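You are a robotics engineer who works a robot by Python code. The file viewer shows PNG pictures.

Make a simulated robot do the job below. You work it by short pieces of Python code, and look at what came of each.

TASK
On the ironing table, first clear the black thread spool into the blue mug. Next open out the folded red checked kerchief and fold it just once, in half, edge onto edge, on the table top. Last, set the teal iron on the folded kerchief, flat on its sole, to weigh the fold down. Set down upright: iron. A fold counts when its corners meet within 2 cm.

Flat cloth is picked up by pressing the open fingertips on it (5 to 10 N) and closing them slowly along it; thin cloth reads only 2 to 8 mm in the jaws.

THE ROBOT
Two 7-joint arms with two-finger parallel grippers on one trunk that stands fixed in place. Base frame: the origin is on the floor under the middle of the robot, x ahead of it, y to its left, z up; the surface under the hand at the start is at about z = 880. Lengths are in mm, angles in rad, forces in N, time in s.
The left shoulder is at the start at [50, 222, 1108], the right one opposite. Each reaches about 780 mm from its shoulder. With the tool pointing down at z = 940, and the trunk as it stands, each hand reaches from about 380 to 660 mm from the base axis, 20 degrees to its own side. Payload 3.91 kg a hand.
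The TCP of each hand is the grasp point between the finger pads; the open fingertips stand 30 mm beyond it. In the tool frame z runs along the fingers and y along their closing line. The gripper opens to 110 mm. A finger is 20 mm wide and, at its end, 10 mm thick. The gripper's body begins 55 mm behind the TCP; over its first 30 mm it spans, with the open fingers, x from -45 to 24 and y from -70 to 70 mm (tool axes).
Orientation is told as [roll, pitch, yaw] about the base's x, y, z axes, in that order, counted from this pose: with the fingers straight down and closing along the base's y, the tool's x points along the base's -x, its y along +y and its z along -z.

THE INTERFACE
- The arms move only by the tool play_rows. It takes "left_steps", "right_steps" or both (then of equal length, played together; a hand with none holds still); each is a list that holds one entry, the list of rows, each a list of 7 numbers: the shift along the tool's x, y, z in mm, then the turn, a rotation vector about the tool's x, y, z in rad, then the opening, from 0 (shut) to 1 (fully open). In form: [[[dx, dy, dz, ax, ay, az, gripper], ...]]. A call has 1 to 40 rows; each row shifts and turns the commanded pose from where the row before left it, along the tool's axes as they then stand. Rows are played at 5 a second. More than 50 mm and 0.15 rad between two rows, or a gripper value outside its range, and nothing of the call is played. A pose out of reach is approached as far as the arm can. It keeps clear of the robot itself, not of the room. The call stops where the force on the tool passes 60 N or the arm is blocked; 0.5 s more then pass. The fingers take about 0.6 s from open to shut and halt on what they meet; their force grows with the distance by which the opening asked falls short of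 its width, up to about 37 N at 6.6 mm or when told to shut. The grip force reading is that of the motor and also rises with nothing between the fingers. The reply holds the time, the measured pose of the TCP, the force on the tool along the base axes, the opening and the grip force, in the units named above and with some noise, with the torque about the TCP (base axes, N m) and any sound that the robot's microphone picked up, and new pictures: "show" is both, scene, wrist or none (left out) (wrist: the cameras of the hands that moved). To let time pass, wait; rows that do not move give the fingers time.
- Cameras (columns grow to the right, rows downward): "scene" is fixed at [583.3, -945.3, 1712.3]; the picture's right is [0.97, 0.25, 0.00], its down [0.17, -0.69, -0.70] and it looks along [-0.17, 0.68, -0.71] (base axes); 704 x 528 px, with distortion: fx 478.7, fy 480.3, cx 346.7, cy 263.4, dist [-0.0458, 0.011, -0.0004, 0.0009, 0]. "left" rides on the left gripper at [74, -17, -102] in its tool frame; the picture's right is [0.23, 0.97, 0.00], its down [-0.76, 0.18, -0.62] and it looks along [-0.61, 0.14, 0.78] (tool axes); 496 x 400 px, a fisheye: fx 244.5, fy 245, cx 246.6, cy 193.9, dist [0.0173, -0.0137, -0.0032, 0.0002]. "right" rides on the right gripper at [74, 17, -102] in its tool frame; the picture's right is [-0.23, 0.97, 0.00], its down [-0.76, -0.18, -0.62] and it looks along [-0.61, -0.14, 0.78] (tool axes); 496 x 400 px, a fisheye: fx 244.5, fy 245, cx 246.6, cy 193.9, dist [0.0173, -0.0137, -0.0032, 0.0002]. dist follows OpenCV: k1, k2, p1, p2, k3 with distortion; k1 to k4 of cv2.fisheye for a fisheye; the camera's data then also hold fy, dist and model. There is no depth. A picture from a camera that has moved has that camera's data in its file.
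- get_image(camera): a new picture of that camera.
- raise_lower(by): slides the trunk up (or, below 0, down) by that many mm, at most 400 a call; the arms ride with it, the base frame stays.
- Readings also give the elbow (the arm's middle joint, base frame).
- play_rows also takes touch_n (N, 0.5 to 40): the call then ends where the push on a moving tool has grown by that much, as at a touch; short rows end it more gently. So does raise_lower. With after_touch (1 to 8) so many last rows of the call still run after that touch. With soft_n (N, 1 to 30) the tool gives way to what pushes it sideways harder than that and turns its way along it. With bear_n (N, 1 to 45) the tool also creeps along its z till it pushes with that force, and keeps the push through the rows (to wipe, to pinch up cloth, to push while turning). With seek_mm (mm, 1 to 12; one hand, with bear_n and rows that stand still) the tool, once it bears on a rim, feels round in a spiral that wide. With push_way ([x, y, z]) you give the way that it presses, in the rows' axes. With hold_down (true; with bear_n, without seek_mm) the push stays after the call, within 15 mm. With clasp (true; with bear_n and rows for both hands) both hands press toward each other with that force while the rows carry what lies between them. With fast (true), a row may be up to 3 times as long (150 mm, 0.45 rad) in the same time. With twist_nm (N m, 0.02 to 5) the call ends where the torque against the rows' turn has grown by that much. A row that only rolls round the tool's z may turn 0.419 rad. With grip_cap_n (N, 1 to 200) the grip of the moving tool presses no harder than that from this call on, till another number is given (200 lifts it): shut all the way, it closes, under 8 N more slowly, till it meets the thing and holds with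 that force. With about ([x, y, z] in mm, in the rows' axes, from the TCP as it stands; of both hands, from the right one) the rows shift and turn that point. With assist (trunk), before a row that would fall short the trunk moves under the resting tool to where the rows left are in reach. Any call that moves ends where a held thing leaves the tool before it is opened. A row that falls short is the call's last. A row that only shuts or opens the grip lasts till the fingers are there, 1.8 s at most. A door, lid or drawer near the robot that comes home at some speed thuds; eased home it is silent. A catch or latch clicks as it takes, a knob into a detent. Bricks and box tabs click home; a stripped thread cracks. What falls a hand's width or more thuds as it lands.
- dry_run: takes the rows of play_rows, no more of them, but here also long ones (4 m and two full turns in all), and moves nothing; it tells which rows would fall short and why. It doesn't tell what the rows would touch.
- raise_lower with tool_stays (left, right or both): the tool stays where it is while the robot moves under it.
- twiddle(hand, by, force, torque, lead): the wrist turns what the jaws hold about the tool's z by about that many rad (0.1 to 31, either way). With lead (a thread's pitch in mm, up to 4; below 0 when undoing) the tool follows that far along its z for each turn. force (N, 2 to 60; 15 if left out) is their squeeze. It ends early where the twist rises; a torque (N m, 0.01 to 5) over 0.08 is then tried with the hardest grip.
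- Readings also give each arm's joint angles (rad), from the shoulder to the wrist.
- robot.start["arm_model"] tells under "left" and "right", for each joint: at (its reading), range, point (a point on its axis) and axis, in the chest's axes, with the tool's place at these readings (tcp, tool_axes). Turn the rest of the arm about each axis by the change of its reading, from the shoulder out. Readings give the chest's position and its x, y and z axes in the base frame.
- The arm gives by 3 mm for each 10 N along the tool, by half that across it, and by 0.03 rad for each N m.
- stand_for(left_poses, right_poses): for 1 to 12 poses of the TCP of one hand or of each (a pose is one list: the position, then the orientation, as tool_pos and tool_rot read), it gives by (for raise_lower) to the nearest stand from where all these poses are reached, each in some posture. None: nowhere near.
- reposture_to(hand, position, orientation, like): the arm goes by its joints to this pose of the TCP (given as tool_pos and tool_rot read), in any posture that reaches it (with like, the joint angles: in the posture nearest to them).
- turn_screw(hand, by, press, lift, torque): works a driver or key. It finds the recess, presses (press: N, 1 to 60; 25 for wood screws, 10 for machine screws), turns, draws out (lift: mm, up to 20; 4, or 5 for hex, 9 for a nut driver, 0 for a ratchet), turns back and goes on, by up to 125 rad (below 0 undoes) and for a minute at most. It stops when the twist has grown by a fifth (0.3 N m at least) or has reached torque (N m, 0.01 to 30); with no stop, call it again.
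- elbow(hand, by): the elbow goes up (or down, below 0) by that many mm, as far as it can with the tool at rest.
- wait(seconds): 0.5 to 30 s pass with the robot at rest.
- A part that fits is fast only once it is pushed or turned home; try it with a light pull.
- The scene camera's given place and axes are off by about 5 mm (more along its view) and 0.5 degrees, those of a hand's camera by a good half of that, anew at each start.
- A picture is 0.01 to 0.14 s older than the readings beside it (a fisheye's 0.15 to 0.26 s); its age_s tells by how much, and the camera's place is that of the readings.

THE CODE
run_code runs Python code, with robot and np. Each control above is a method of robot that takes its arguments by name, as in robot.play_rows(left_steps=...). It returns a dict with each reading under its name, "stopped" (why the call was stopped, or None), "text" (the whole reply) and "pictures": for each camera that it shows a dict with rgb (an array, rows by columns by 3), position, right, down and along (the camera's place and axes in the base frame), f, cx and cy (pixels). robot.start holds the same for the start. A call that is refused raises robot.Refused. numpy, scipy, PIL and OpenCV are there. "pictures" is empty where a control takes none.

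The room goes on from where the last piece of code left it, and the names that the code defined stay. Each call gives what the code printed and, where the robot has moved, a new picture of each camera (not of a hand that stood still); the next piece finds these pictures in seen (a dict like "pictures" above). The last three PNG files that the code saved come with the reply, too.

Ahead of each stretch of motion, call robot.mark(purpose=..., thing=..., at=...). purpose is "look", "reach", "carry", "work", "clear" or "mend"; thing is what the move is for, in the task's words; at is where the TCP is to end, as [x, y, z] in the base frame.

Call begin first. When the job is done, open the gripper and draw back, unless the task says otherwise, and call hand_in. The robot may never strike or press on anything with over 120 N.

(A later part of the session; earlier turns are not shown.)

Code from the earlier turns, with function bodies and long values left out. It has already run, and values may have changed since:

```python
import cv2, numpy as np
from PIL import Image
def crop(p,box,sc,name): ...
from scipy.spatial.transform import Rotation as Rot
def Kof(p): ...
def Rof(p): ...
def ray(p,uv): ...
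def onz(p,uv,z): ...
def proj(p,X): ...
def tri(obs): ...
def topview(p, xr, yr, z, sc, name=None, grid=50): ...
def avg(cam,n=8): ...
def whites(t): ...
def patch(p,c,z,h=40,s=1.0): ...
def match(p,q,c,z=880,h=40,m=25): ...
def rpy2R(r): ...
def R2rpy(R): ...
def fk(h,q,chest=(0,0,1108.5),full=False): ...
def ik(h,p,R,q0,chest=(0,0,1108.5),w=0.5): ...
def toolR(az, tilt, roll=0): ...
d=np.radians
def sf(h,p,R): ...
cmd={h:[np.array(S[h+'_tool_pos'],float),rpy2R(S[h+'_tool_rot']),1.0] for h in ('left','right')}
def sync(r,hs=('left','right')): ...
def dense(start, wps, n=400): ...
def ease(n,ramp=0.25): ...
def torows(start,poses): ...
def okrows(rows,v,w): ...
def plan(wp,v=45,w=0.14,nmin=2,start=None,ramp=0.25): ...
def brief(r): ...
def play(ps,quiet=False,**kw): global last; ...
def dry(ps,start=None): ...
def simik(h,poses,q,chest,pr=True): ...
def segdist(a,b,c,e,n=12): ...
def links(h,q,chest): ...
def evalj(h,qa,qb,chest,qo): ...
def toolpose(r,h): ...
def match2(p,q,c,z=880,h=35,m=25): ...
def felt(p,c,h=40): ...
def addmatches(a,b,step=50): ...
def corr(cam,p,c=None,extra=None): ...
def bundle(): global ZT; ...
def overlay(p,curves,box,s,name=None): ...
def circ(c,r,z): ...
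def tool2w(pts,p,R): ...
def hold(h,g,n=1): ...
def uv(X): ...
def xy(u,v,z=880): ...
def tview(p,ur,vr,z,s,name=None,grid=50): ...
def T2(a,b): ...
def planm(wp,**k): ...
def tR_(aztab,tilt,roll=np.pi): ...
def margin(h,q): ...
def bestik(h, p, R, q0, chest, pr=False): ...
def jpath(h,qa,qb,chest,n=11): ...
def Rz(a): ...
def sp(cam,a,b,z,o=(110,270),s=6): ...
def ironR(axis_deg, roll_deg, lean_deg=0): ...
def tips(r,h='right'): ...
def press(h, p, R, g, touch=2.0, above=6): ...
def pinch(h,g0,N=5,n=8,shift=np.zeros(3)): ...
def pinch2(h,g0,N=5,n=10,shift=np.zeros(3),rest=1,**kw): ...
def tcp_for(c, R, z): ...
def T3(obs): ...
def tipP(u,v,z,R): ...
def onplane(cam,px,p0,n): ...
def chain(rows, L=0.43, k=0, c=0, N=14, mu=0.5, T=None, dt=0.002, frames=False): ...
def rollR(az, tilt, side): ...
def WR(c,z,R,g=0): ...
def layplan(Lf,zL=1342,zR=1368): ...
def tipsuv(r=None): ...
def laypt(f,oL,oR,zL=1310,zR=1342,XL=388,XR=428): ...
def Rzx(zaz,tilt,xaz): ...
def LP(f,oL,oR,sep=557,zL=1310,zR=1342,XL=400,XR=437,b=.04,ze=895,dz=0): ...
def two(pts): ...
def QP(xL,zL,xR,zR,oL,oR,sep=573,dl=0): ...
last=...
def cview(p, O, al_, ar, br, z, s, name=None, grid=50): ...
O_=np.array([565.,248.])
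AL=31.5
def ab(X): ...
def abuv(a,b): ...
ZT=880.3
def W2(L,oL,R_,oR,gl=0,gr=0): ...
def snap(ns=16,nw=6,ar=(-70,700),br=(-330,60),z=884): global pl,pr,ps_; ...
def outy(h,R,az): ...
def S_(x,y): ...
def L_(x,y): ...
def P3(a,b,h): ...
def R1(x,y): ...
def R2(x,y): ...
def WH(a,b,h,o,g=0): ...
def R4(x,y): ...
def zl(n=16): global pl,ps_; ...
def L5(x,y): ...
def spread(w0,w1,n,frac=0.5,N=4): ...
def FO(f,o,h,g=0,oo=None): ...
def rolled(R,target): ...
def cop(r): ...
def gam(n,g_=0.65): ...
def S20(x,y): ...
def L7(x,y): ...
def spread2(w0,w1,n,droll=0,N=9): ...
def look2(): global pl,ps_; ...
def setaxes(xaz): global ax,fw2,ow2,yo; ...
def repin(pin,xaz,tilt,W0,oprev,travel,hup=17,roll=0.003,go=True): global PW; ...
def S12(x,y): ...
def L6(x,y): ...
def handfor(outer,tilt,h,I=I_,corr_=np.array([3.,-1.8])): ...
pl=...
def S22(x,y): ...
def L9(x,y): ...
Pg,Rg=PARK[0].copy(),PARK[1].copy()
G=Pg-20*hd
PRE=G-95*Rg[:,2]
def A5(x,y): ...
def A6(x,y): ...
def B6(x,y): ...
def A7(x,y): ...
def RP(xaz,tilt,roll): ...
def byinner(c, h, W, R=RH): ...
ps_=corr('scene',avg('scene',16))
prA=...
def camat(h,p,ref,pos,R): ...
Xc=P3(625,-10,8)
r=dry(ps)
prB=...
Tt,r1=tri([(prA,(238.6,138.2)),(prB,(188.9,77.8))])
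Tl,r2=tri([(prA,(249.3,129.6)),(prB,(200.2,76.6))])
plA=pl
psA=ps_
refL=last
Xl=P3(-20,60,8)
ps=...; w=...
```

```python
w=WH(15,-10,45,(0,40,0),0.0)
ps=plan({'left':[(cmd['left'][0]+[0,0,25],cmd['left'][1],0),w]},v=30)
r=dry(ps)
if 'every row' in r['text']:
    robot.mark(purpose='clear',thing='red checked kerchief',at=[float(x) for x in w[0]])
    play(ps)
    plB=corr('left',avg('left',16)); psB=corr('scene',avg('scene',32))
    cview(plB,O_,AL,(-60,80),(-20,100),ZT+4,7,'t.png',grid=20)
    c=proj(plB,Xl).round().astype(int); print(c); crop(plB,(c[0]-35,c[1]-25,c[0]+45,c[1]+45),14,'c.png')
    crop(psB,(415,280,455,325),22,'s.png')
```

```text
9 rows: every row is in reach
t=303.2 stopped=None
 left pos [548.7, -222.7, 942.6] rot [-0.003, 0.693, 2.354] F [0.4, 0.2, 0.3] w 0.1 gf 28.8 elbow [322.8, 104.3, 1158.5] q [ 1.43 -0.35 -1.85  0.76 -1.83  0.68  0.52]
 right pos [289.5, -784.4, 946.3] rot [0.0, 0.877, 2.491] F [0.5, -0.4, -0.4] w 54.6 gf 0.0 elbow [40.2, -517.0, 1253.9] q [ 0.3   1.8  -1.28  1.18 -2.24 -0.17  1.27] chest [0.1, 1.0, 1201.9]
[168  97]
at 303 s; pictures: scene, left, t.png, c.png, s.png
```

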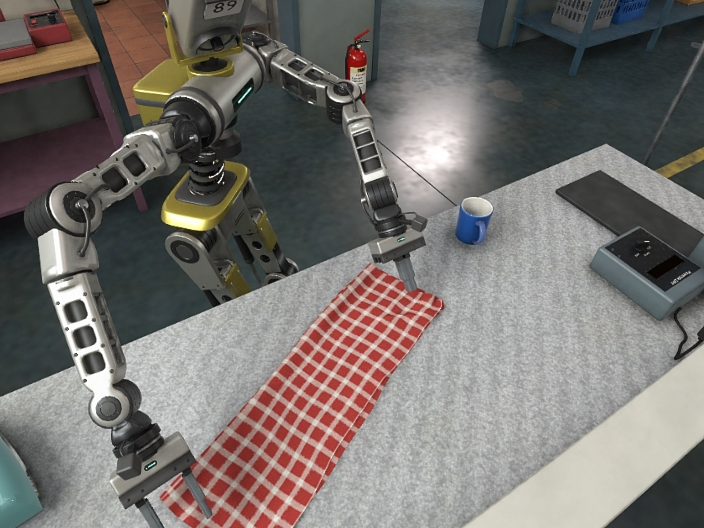

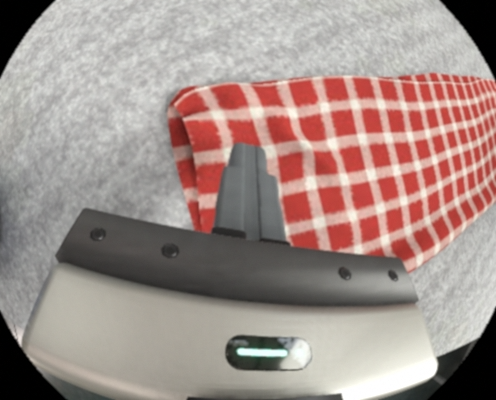

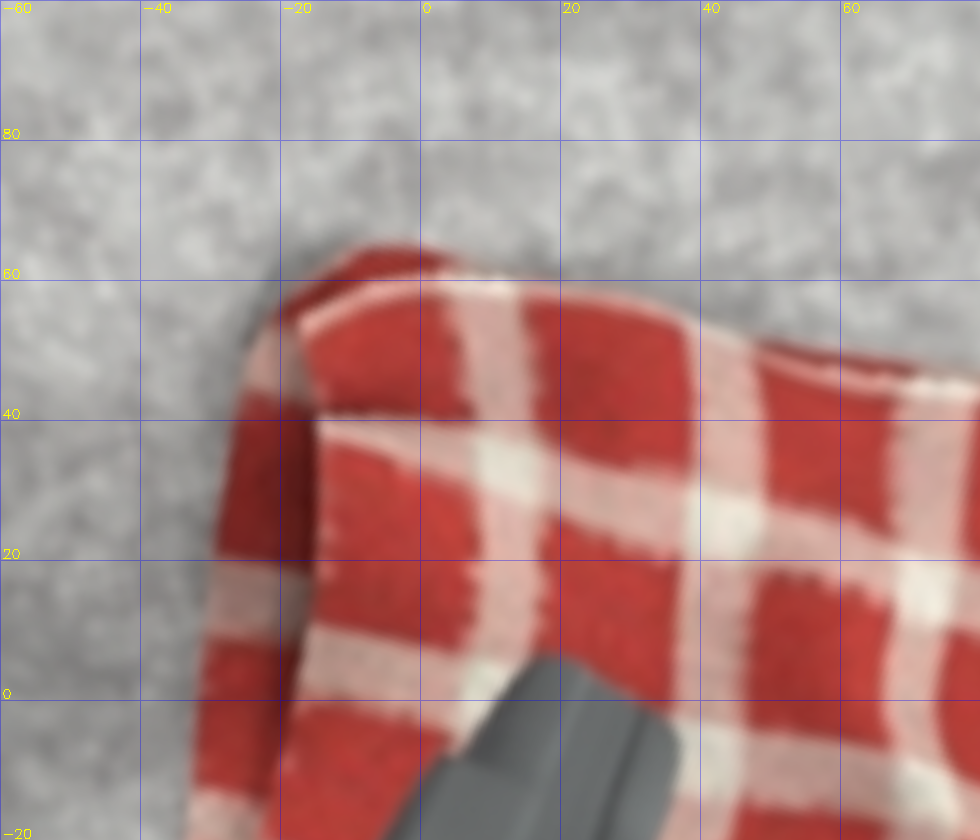

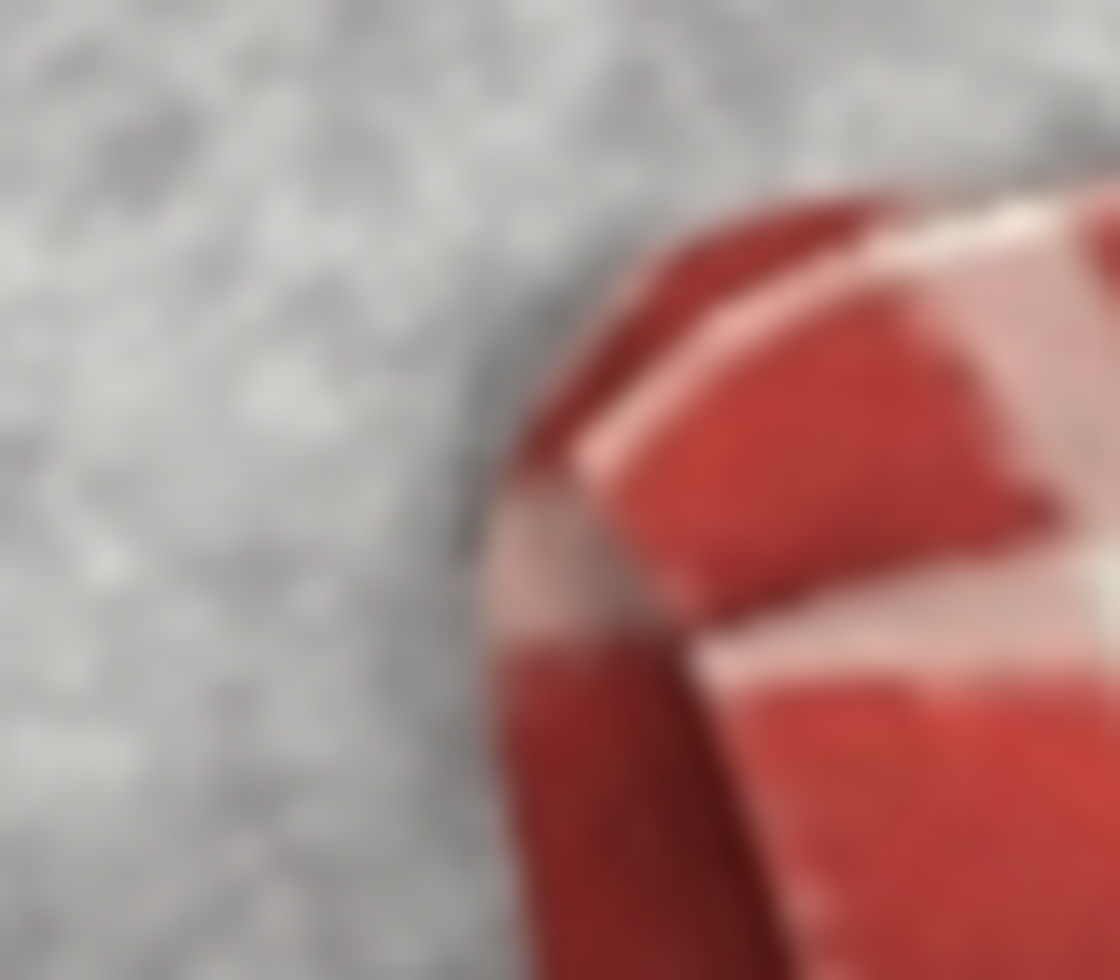

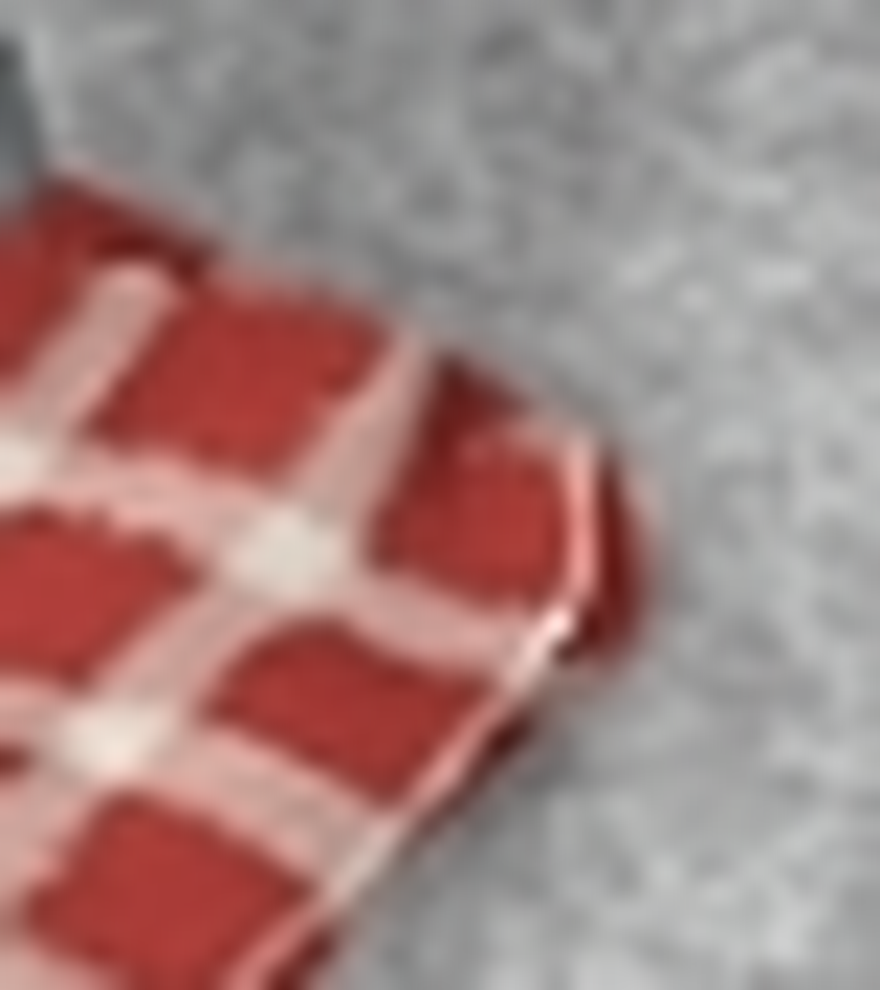

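```python
def rep(n,obs):
    X,r=tri(obs); print(n,ab(X).round(1),round(X[2]-ZT,1),np.round(r,1)); return X
cB=lambda x,y:(133+x/14-.5,72+y/14-.5); cS=lambda x,y:(415+x/22-.5,280+y/22-.5); cA=lambda x,y:(x/10-.5,90+y/10-.5)
TL=rep('top tip B+S',[(plB,cB(578,455)),(psB,cS(592,425))])
rep('top tip B+A',[(plB,cB(578,455)),(plA,cA(25,520))])
rep('white X B+S',[(plB,cB(1130,590)),(psB,cS(290,560))])
rep('top left edge at stripe',[(plB,cB(700,660)),(psB,cS(415,335))])
rep('top hem at stripe',[(plB,cB(960,225)),(psB,cS(545,635))])
rep('lower hem at stripe start',[(plB,cB(900,195)),(psB,cS(610,670))])
rep('lower round',[(plB,cB(690,235)),(psB,cS(650,560))])
print(ab(plB['position']),plB['position'][2]-ZT)
crop(psB,(425,288,450,318),36,'s.png'); gam('s.png',0.7)
```

```text
top tip B+S [-17.2  52.3] 9.1 [0.4 0.4]
top tip B+A [-17.4  51.3] 10.0 [0.5 0.5]
white X B+S [10.2 32.4] 6.5 [1.9 1.9]
top left edge at stripe [-13.9  34.3] 17.3 [0.8 0.8]
top hem at stripe [ 8.1 57.9] 6.7 [0.9 0.9]
lower hem at stripe start [ 5.7 64. ] 1.7 [0.2 0.2]
lower round [-6.7 63.7] 5.8 [0.6 0.6]
[-13.64656086 -24.63989833] 190.85313656566495
at 303 s; pictures: s.png
```

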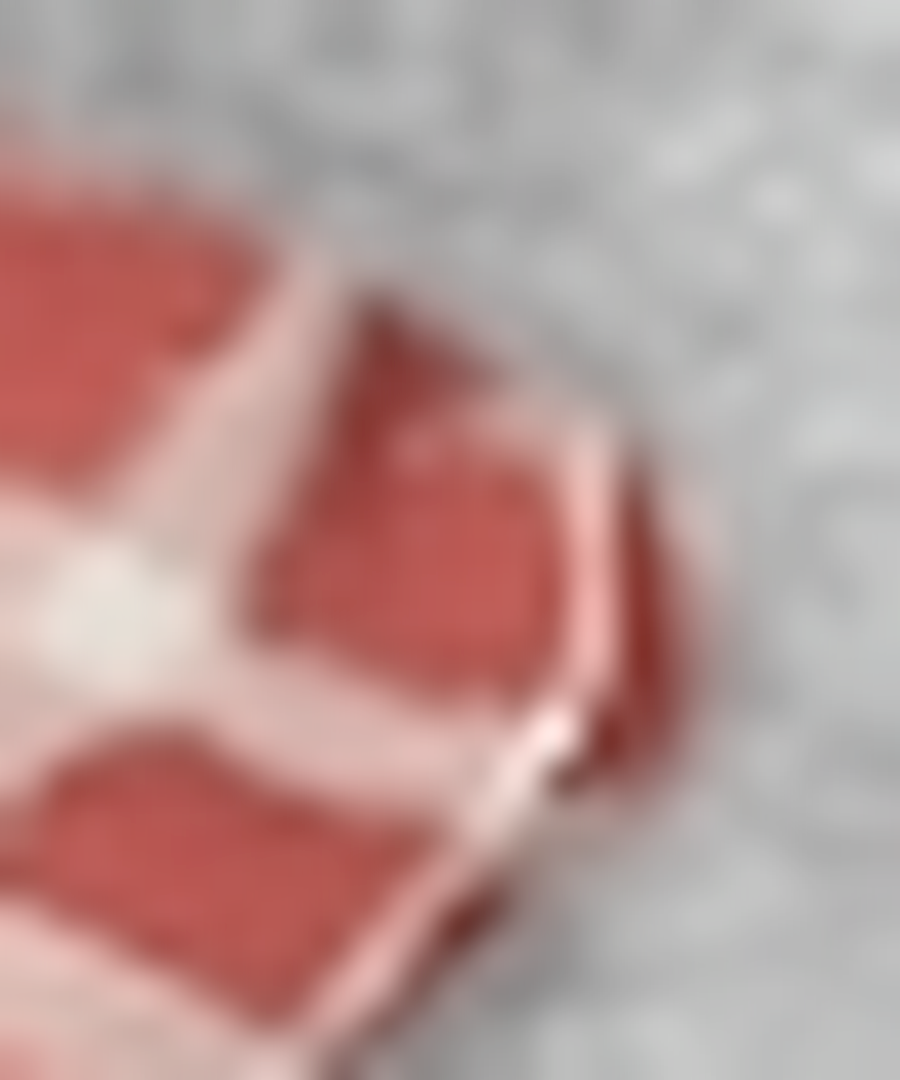

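```python
names=[k for k,v in globals().items() if isinstance(v,dict) and 'rgb' in v]
for k in names:
    v=globals()[k]
    if v['model']=='fisheye':
        a_=ab(v['position'])
        if a_[0]<250: print(k,a_.round(),round(v['position'][2]-ZT),end=' | ')
print()
refL=last; Xl=P3(-14,60,3)
for (a,b,h,o) in [(-70,90,35,(-50,55,-50)),(-80,100,35,(-60,55,-60)),(-60,110,35,(-70,55,-70)),(-60,90,45,(-20,55,60)),(-60,100,45,(-10,55,70)),(-40,110,45,(0,45,80))]:
    w=WH(a,b,h,o,0.3); q=camat('left',plB,refL,w[0],w[1]); dv=q['position']-Xl
    print((a,b,h,o),'uv',abuv(a,b).round(),'cam ab',ab(q['position']).round(),'uv',uv(q['position']).round(),round(q['position'][2]-ZT),'px',proj(q,Xl).round(),'el',round(np.degrees(np.arcsin(dv[2]/np.linalg.norm(dv)))),'dist',round(np.linalg.norm(dv)))
    ps=plan({'left':[w]},v=35); dry(ps)
```

```text
l0 [ -67. -338.] 414 | q [ -3. -54.] 197 | rr [93. 28.] 362 | rr2 [-76. 142.] 149 | r3 [-258.   57.] 281 | l3 [-246. -383.] 388 | rr3 [-256.   58.] 279 | rr0 [ 183. -384.] 445 | r4 [158. -80.] 220 | rr4 [159. -83.] 218 | r9 [149. -50.] 168 | rr9 [151. -51.] 166 | r10 [142. -54.] 172 | rr10 [144. -55.] 170 | r11 [194. -28.] 196 | rr11 [197. -29.] 194 | i0 [-79. -68.] 147 | i1 [-54. -67.] 146 | r12 [163. -48.] 159 | rr12 [166. -50.] 157 | l14 [-85. -49.] 173 | ll14 [-85. -47.] 174 | r14 [211. -49.] 228 | rr14 [213. -51.] 226 | pl [  56. -114.] 157 | r15 [132. -51.] 183 | rr15 [133. -53.] 181 | l16 [-140. -149.] 568 | ll16 [-141. -149.] 571 | ll17 [ -43. -144.] 389 | l17 [ -42. -144.] 387 | l19 [  4. -50.] 453 | ll19 [  4. -52.] 454 | l20 [ -23. -168.] 384 | FLATl [  51. -413.] 177 | pl6 [-106.  -93.] 325 | plA [  56. -114.] 157 | plB [-14. -25.] 191 | 
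(-70, 90, 35, (-50, 55, -50)) uv [605. 355.] cam ab [-138.   96.] uv [575. 416.] 174 px [289. 128.] el 53 dist 214
9 rows: left hand would fall short: row 4, 5, 6, 7, 8, 9 (row 4: joint 2 at its end (1 is at the shoulder); short by 10.0 mm and 0.052 rad; no clear posture reaches the last pose from here; with assist the robot looks for a place from which the rows are in reach)
(-80, 100, 35, (-60, 55, -60)) uv [608. 368.] cam ab [-146.  118.] uv [589. 434.] 174 px [290. 113.] el 50 dist 224
10 rows: left hand would fall short: row 4, 5, 6, 7, 8, 9, 10 (row 4: joint 2 at its end (1 is at the shoulder); short by 12.0 mm and 0.07 rad; no clear posture reaches the last pose from here; with assist the robot looks for a place from which the rows are in reach)
(-60, 110, 35, (-70, 55, -70)) uv [627. 357.] cam ab [-122.  139.] uv [620. 425.] 174 px [291. 125.] el 52 dist 217
12 rows: left hand would fall short: row 4, 5, 6, 7, 8, 9, 10, 11 (row 4: joint 2 at its end (1 is at the shoulder); short by 10.0 mm and 0.07 rad; no clear posture reaches the last pose from here; with assist the robot looks for a place from which the rows are in reach)
(-60, 90, 45, (-20, 55, 60)) uv [610. 346.] cam ab [-198.   79.] uv [529. 458.] 115 px [210. 183.] el 31 dist 216
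12 rows: left hand would fall short: row 6, 7, 8, 9, 10, 11 (row 6: joint 2 at its end (1 is at the shoulder); short by 4.0 mm and 0.035 rad; no clear posture reaches the last pose from here; with assist the robot looks for a place from which the rows are in reach)
(-60, 100, 45, (-10, 55, 70)) uv [619. 351.] cam ab [-194.   65.] uv [519. 447.] 115 px [196. 199.] el 32 dist 212
13 rows: left hand would fall short: row 8, 9, 10, 11, 12 (row 8: joint 2 at its end (1 is at the shoulder); short by 14.0 mm and 0.14 rad; no clear posture reaches the last pose from here; with assist the robot looks for a place from which the rows are in reach)
(-40, 110, 45, (0, 45, 80)) uv [638. 340.] cam ab [-158.   65.] uv [538. 417.] 135 px [175. 199.] el 43 dist 195
14 rows: left hand would fall short: row 5, 6, 7, 8, 9, 10, 11, 12, 13 (row 5: joint 2 at its end (1 is at the shoulder); short by 4.0 mm and 0.035 rad; no clear posture reaches the last pose from here; with assist the robot looks for a place from which the rows are in reach)
at 303 s; pictures: scene
```

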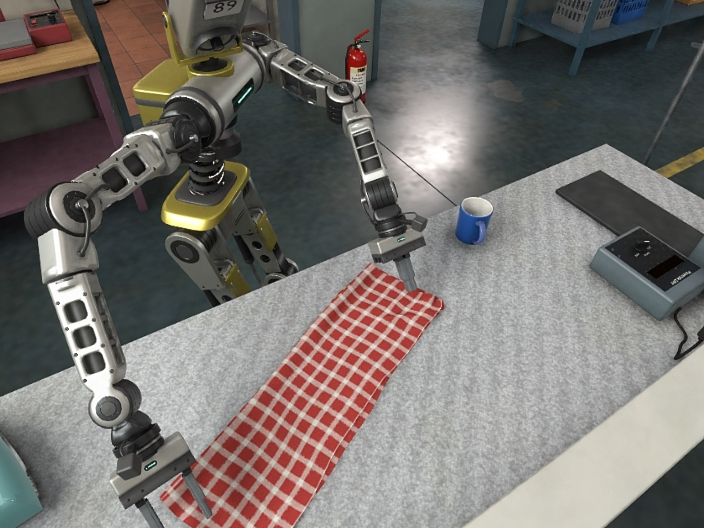

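```python
import io,contextlib
res=[]
for a in (-90,-60,-30):
  for b in (20,50,80):
    for o in [(10,55,100),(25,55,115),(15,45,105),(30,45,120),(30,35,110),(20,20,80),(0,55,70),(-20,55,0)]:
        w=WH(a,b,45,o,0.0); q=camat('left',plB,refL,w[0],w[1]); dv=q['position']-Xl; px=proj(q,Xl)
        top=np.interp(px[0],[40,83,400,440],[260,205,255,330])
        if px[1]>top-12 or (205<px[0]<290 and px[1]>130) or np.hypot(px[0]-247,px[1]-194)>225: continue
        ca=ab(q['position'])-ab(Xl); az=np.degrees(np.arctan2(ca[1],-ca[0])); el=np.degrees(np.arcsin(dv[2]/np.linalg.norm(dv)))
        with contextlib.redirect_stdout(io.StringIO()):
            r=dry(plan({'left':[w]},v=45))
        if 'every row' in r['text']:
            print((a,b,o),'cam uv',uv(q['position']).round(),round(q['position'][2]-ZT),'px',px.round(),'az',round(az),'el',round(el),'dist',round(np.linalg.norm(dv)))
```

```text
(-90, 20, (-20, 55, 0)) cam uv [480. 413.] 167 px [267. 110.] az -15 el 43 dist 242
(-90, 50, (25, 55, 115)) cam uv [421. 369.] 109 px [202. 198.] az -36 el 27 dist 230
(-90, 50, (30, 45, 120)) cam uv [431. 363.] 129 px [204. 201.] az -37 el 33 dist 229
(-90, 80, (10, 55, 100)) cam uv [456. 420.] 109 px [195. 205.] az -18 el 28 dist 227
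(-60, 20, (-20, 55, 0)) cam uv [496. 387.] 167 px [243. 113.] az -18 el 48 dist 221
(-60, 50, (25, 55, 115)) cam uv [436. 343.] 109 px [203. 174.] az -42 el 30 dist 209
(-60, 80, (10, 55, 100)) cam uv [471. 395.] 109 px [189. 186.] az -22 el 32 dist 202
(-30, 20, (10, 55, 100)) cam uv [436. 338.] 109 px [234. 119.] az -43 el 31 dist 208
(-30, 20, (15, 45, 105)) cam uv [444. 330.] 129 px [245. 125.] az -45 el 37 dist 211
(-30, 20, (0, 55, 70)) cam uv [456. 361.] 122 px [233. 113.] az -34 el 35 dist 206
(-30, 20, (-20, 55, 0)) cam uv [511. 362.] 167 px [215. 117.] az -23 el 54 dist 204
at 303 s; pictures: scene
```

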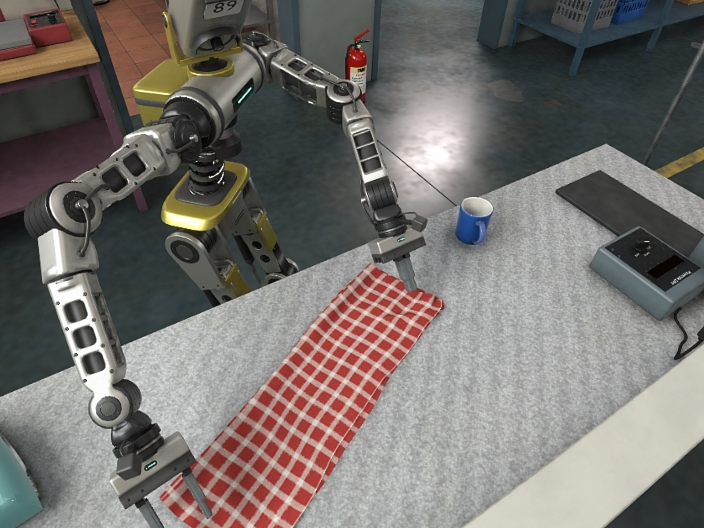

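```python
w=WH(-55,70,45,(8,55,92),0.0); q=camat('left',plB,refL,w[0],w[1]); print(uv(q['position']),q['position'][2]-ZT,proj(q,Xl))
ps=plan({'left':[w]},v=35)
# clearance of body corners over the table and from the mug
mn=1e9;mm=1e9
for P,R,g in ps['left']:
    pts=np.array([P+R@np.array([x,y,z]) for x in(-45,24) for y in(-75,75) for z in(-55,-90)]+[P+R@np.array([x,y,30]) for x in(-10,10) for y in(-10,10)]+[P+R@np.array([100,-17,-102])])
    mn=min(mn,(pts[:,2]-ZT).min()); mm=min(mm,np.linalg.norm(uv(pts)-[464,496],axis=1).min())
print('min h',mn,'min to mug axis',mm)
r=dry(ps)
if 'every row' in r['text'] and mn>25 and mm>75:
    robot.mark(purpose='look',thing='red checked kerchief',at=[float(x) for x in w[0]])
    play(ps)
    plC=corr('left',avg('left',24))
    c=proj(plC,Xl).round().astype(int); print(c); cC0=(c[0]-35,c[1]-35); crop(plC,(c[0]-35,c[1]-35,c[0]+35,c[1]+35),14,'c.png'); gam('c.png',0.75)
```

```text
[469.88205801 390.97805244] 112.57284622533257 [200.0535163  176.31406217]
min h 27.928535967146445 min to mug axis 80.72437580944414
15 rows: every row is in reach
t=306.5 stopped=None
 left pos [637.5, -173.3, 939.9] rot [0.952, 0.055, -2.253] F [-0.3, 0.2, -0.2] w 0.1 gf 28.7 elbow [318.3, 119.5, 1119.9] q [ 1.26 -0.28 -1.61  0.56 -2.21  0.44  2.03]
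 right pos [289.5, -784.5, 946.1] rot [0.0, 0.877, 2.491] F [0.3, -0.9, 0.3] w 54.6 gf 0.0 elbow [40.2, -517.0, 1253.9] q [ 0.3   1.8  -1.28  1.18 -2.24 -0.17  1.27] chest [0.1, 0.9, 1201.9]
[203 179]
at 307 s; pictures: scene, left, c.png
```

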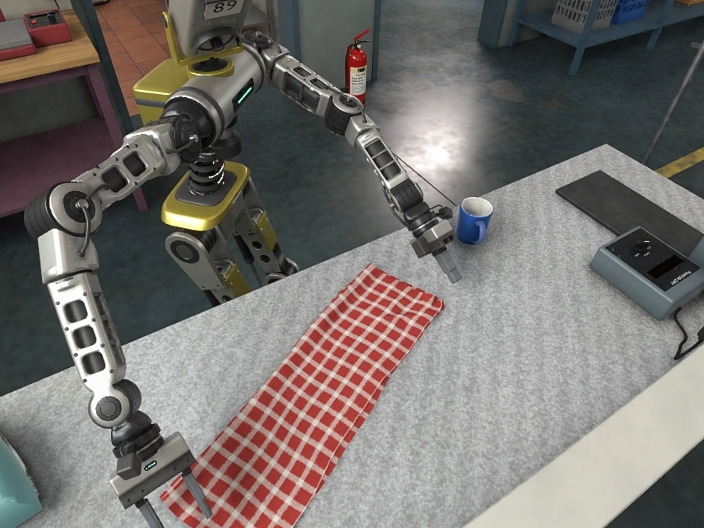

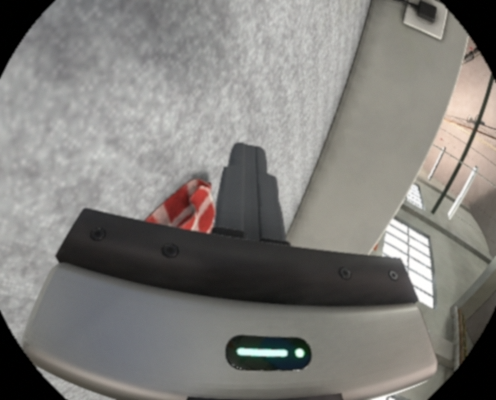

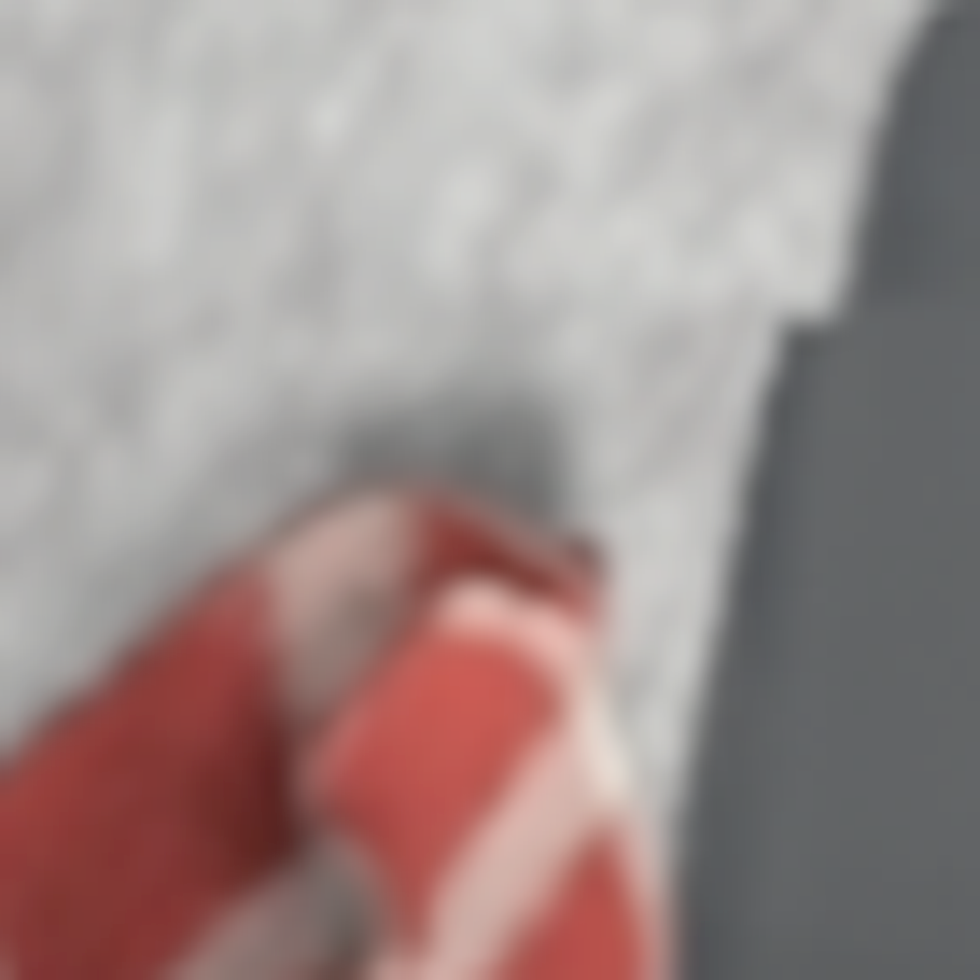

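```python
def vview(p,X,half,s,name=None,marks=()):
    o=np.array(p['position']); f=X-o; D=np.linalg.norm(f); f/=D
    rt=np.cross(f,[0,0,1.]); rt/=np.linalg.norm(rt); dn=np.cross(f,rt)
    n=int(2*half*s); yy,xx=np.mgrid[0:n,0:n]; Pp=X+((xx.ravel()/s-half)[:,None])*rt+((yy.ravel()/s-half)[:,None])*dn
    m=proj(p,Pp).reshape(n,n,2).astype(np.float32); im=cv2.remap(p['rgb'],m[...,0],m[...,1],cv2.INTER_LANCZOS4)
    im=(255*(im/255.)**0.75).astype(np.uint8)
    for M,c in marks:
        v=M-o; v=v*D/(v@f)+o-X; cv2.circle(im,(int((v@rt+half)*s),int((v@dn+half)*s)),3,c,-1)
    if name: Image.fromarray(im).save(name)
    return im
cC=lambda x,y:(cC0[0]+x/14-.5,cC0[1]+y/14-.5)
rep('top tip B+C',[(plB,cB(578,455)),(plC,cC(455,590))])
for pb in [(640,280),(690,235),(750,205),(820,192)]:
    rep('lower pt %s'%(pb,),[(plB,cB(*pb)),(plC,cC(603,548))])
rep('lower stripe end B+C',[(plB,cB(500,480)),(plC,cC(410,487))])
rep('lower stripe start B+C',[(plB,cB(485,650)),(plC,cC(255,560))])
psC=corr('scene',avg('scene',48))
ims=[vview(p_,Xl,35,9) for p_ in (plB,plC,psC,plA)]
Image.fromarray(np.vstack([np.hstack(ims[:2]),np.hstack(ims[2:])])).save('c.png')
```

```text
top tip B+C [-17.   52.6] 7.4 [0.1 0.1]
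lower pt (640, 280) [-10.6  61.7] 8.4 [0.4 0.4]
lower pt (690, 235) [-7.  63.8] 6.3 [0.2 0.2]
lower pt (750, 205) [-3.  65.5] 3.8 [0.2 0.2]
lower pt (820, 192) [ 1.3 66.8] 0.9 [0.3 0.3]
lower stripe end B+C [-21.8  54.5] 3.6 [0.1 0.1]
lower stripe start B+C [-25.7  44.9] 2.5 [0.4 0.4]
at 307 s; pictures: c.png
```

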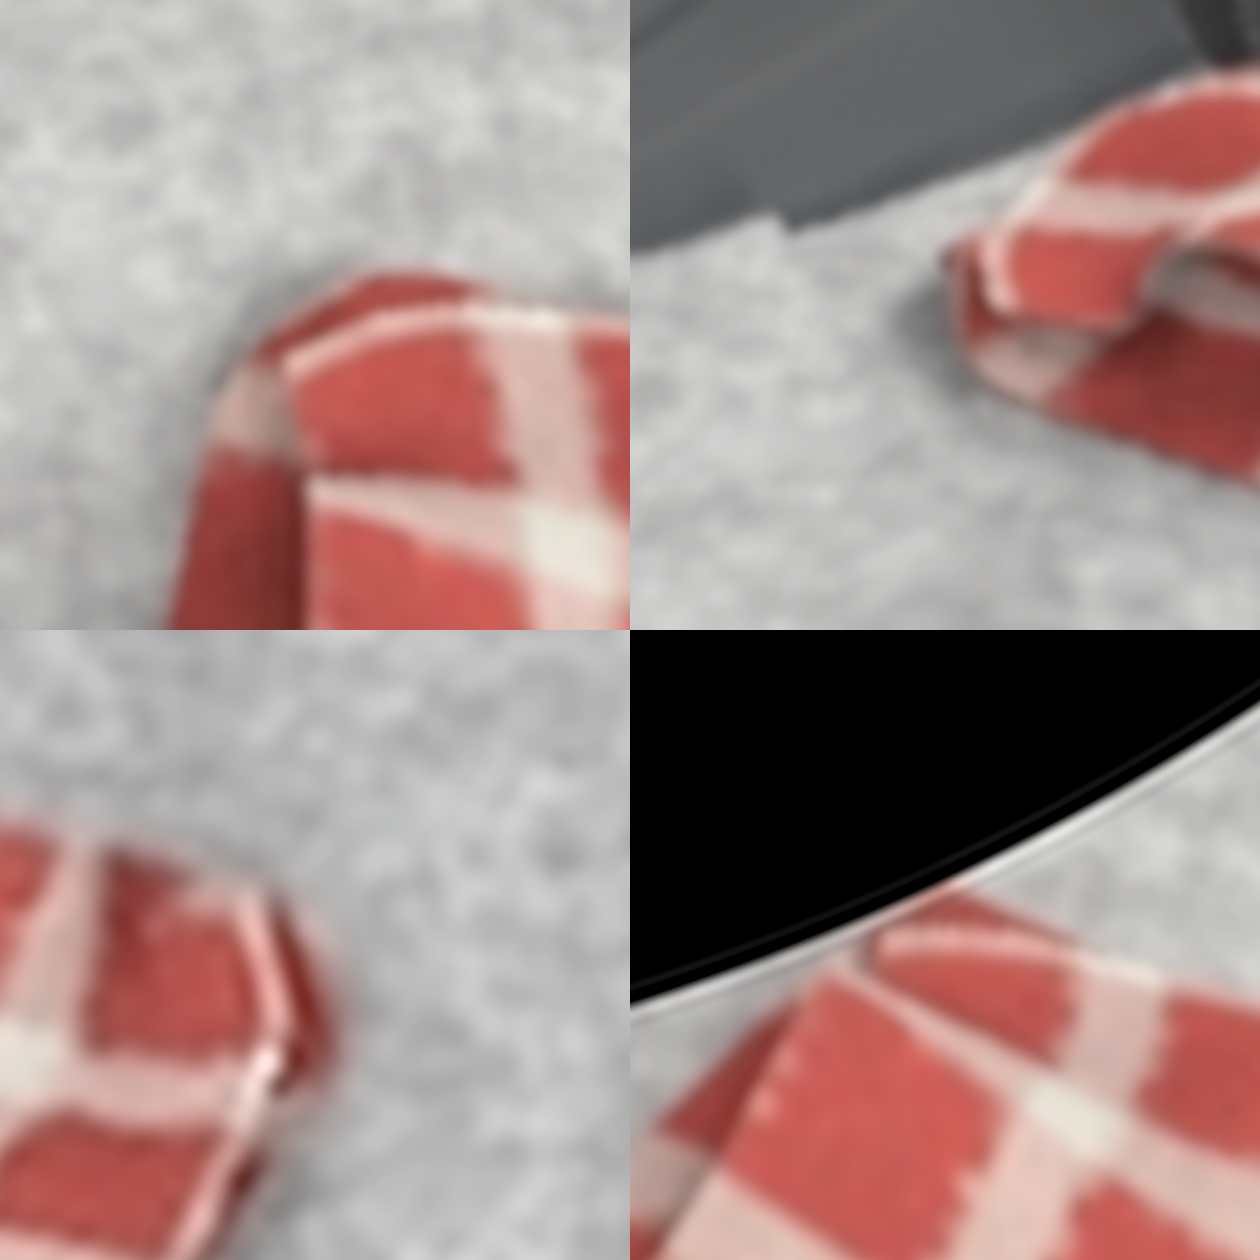

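```python
wl=[WR((545,300),ZT+105,Rzx(0,42,45),0.3),WR((440,290),ZT+170,Rzx(-20,30,-15),0.6)]
Rm1=Rot.from_rotvec(0.5*Rot.from_matrix(Rg@cmd['right'][1].T).as_rotvec()).as_matrix()@cmd['right'][1]
wr=[(xy(665,-405,ZT+185),Rm1,0.52),(PRE+[0,0,0],Rg,0.52)]
ps=plan({'left':wl,'right':wr},v=45)
r=dry(ps)
# iron clearance along the way
ax=xy(np.cos(d(8.2)),np.sin(d(8.2)),0)
for P,R,g in ps['right']:
    t=P+30*R[:,2]; print(uv(t).round(),round(t[2]-ZT),end='; ')
mm=1e9
for P,R,g in ps['left']:
    pts=np.array([P+R@np.array([x,y,z]) for x in(-45,24) for y in(-75,75) for z in(-55,-90)]+[P+R@np.array([100,-17,-102])])
    mm=min(mm,np.linalg.norm(np.c_[uv(pts)-[464,496],np.maximum(pts[:,2]-973,0)],axis=1).min())
print('\nmug',mm)
cview(psC,O_,AL,(-70,700),(-330,120),ZT+4,1.8,'t.png')
```

```text
18 rows: every row is in reach
[ 779. -347.] 54; [ 772. -350.] 65; [ 760. -355.] 81; [ 744. -362.] 102; [ 725. -373.] 124; [ 706. -386.] 142; [ 687. -401.] 155; [ 669. -418.] 161; [ 650. -436.] 167; [ 631. -455.] 172; [ 611. -475.] 176; [ 591. -497.] 180; [ 570. -520.] 183; [ 548. -545.] 185; [ 530. -567.] 187; [ 517. -584.] 187; [ 508. -596.] 188; [ 504. -600.] 188; 
mug 84.23981530230019
at 307 s; pictures: scene, t.png
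```

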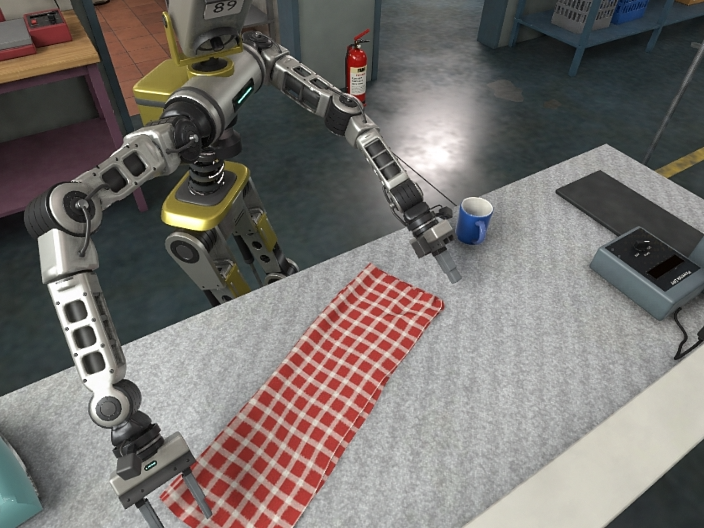

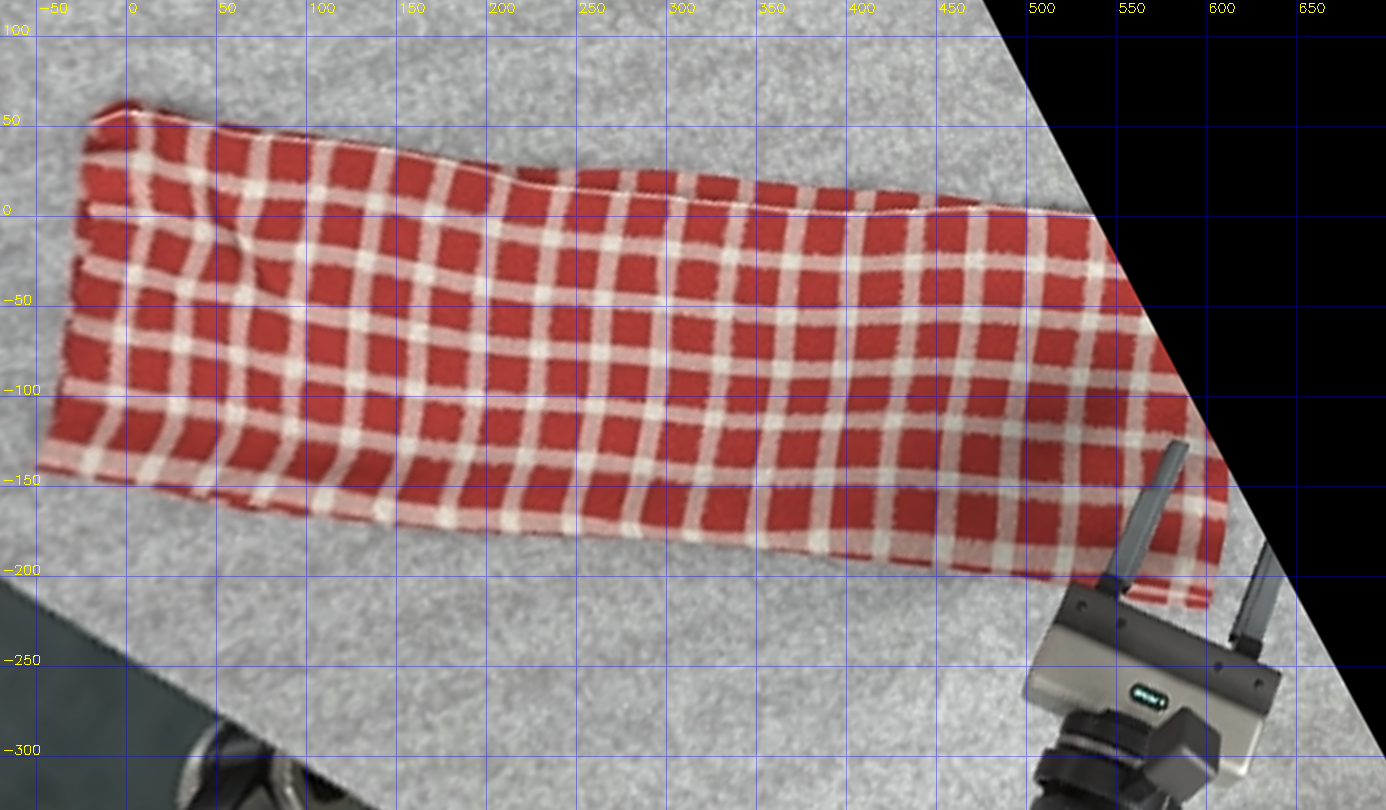

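```python
FIN=P3(290,-97,0); FIN[2]=1007.1+3; Rf=ironR(115.7,20)
Gc=[(G,Rg,0.52),(G+[0,0,25],Rg,0),(xy(520,-450,1007+32),ironR(35,20),0),(xy(565,-250,1007+48),ironR(85,20),0),(FIN+[0,0,42],Rf,0),(FIN,Rf,0)]
full={'right':ps['right']+plan({'right':Gc},v=45,start={'right':[PRE,Rg,0.52]})['right']}
print(uv(FIN)); r2=dry(full)
if 'every row' in r['text']:
    robot.mark(purpose='reach',thing='teal iron',at=[float(x) for x in PRE])
    play(ps)
    prI=corr('right',avg('right',8)); psD=corr('scene',avg('scene',16))
    im=Image.fromarray(prI['rgb']).resize((1488,1200),Image.LANCZOS); im=np.array(im)
    for s_ in (-100,-50,0,50,100):
        c=(proj(prI,G+s_*ax)+.5)*3; cv2.circle(im,(int(c[0]),int(c[1])),6,(255,0,0) if s_==0 else (255,255,0),-1)
    Image.fromarray(im).save('w.png')
```

```text
[633.81848783 -49.94800844]
25 rows: right hand would fall short: row 17, 18, 19, 20, 21, 22, 23, 24, 25 (row 17: joint 2, 5 at its end (1 is at the shoulder); short by 18.0 mm and 0.07 rad; another posture of the arm reaches the last pose; with assist the robot looks for a place from which the rows are in reach)
t=311.3 stopped=None
 left pos [510.8, -95.7, 1075.0] rot [0.063, 0.512, 2.124] F [0.9, 0.4, 0.1] w 65.9 gf 0.1 elbow [347.4, 247.9, 1229.1] q [ 1.66  0.16 -1.58  1.34 -1.5   1.09  0.15]
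 right pos [-61.2, -770.6, 1095.3] rot [0.361, -0.014, 2.503] F [0.2, 0.5, 0.7] w 57.7 gf 0.1 elbow [115.6, -472.4, 1344.0] q [-0.47  2.19 -1.91  1.19 -2.42 -0.91  1.68] chest [0.1, 1.0, 1201.6]
at 311 s; pictures: scene, right, left, w.png
```

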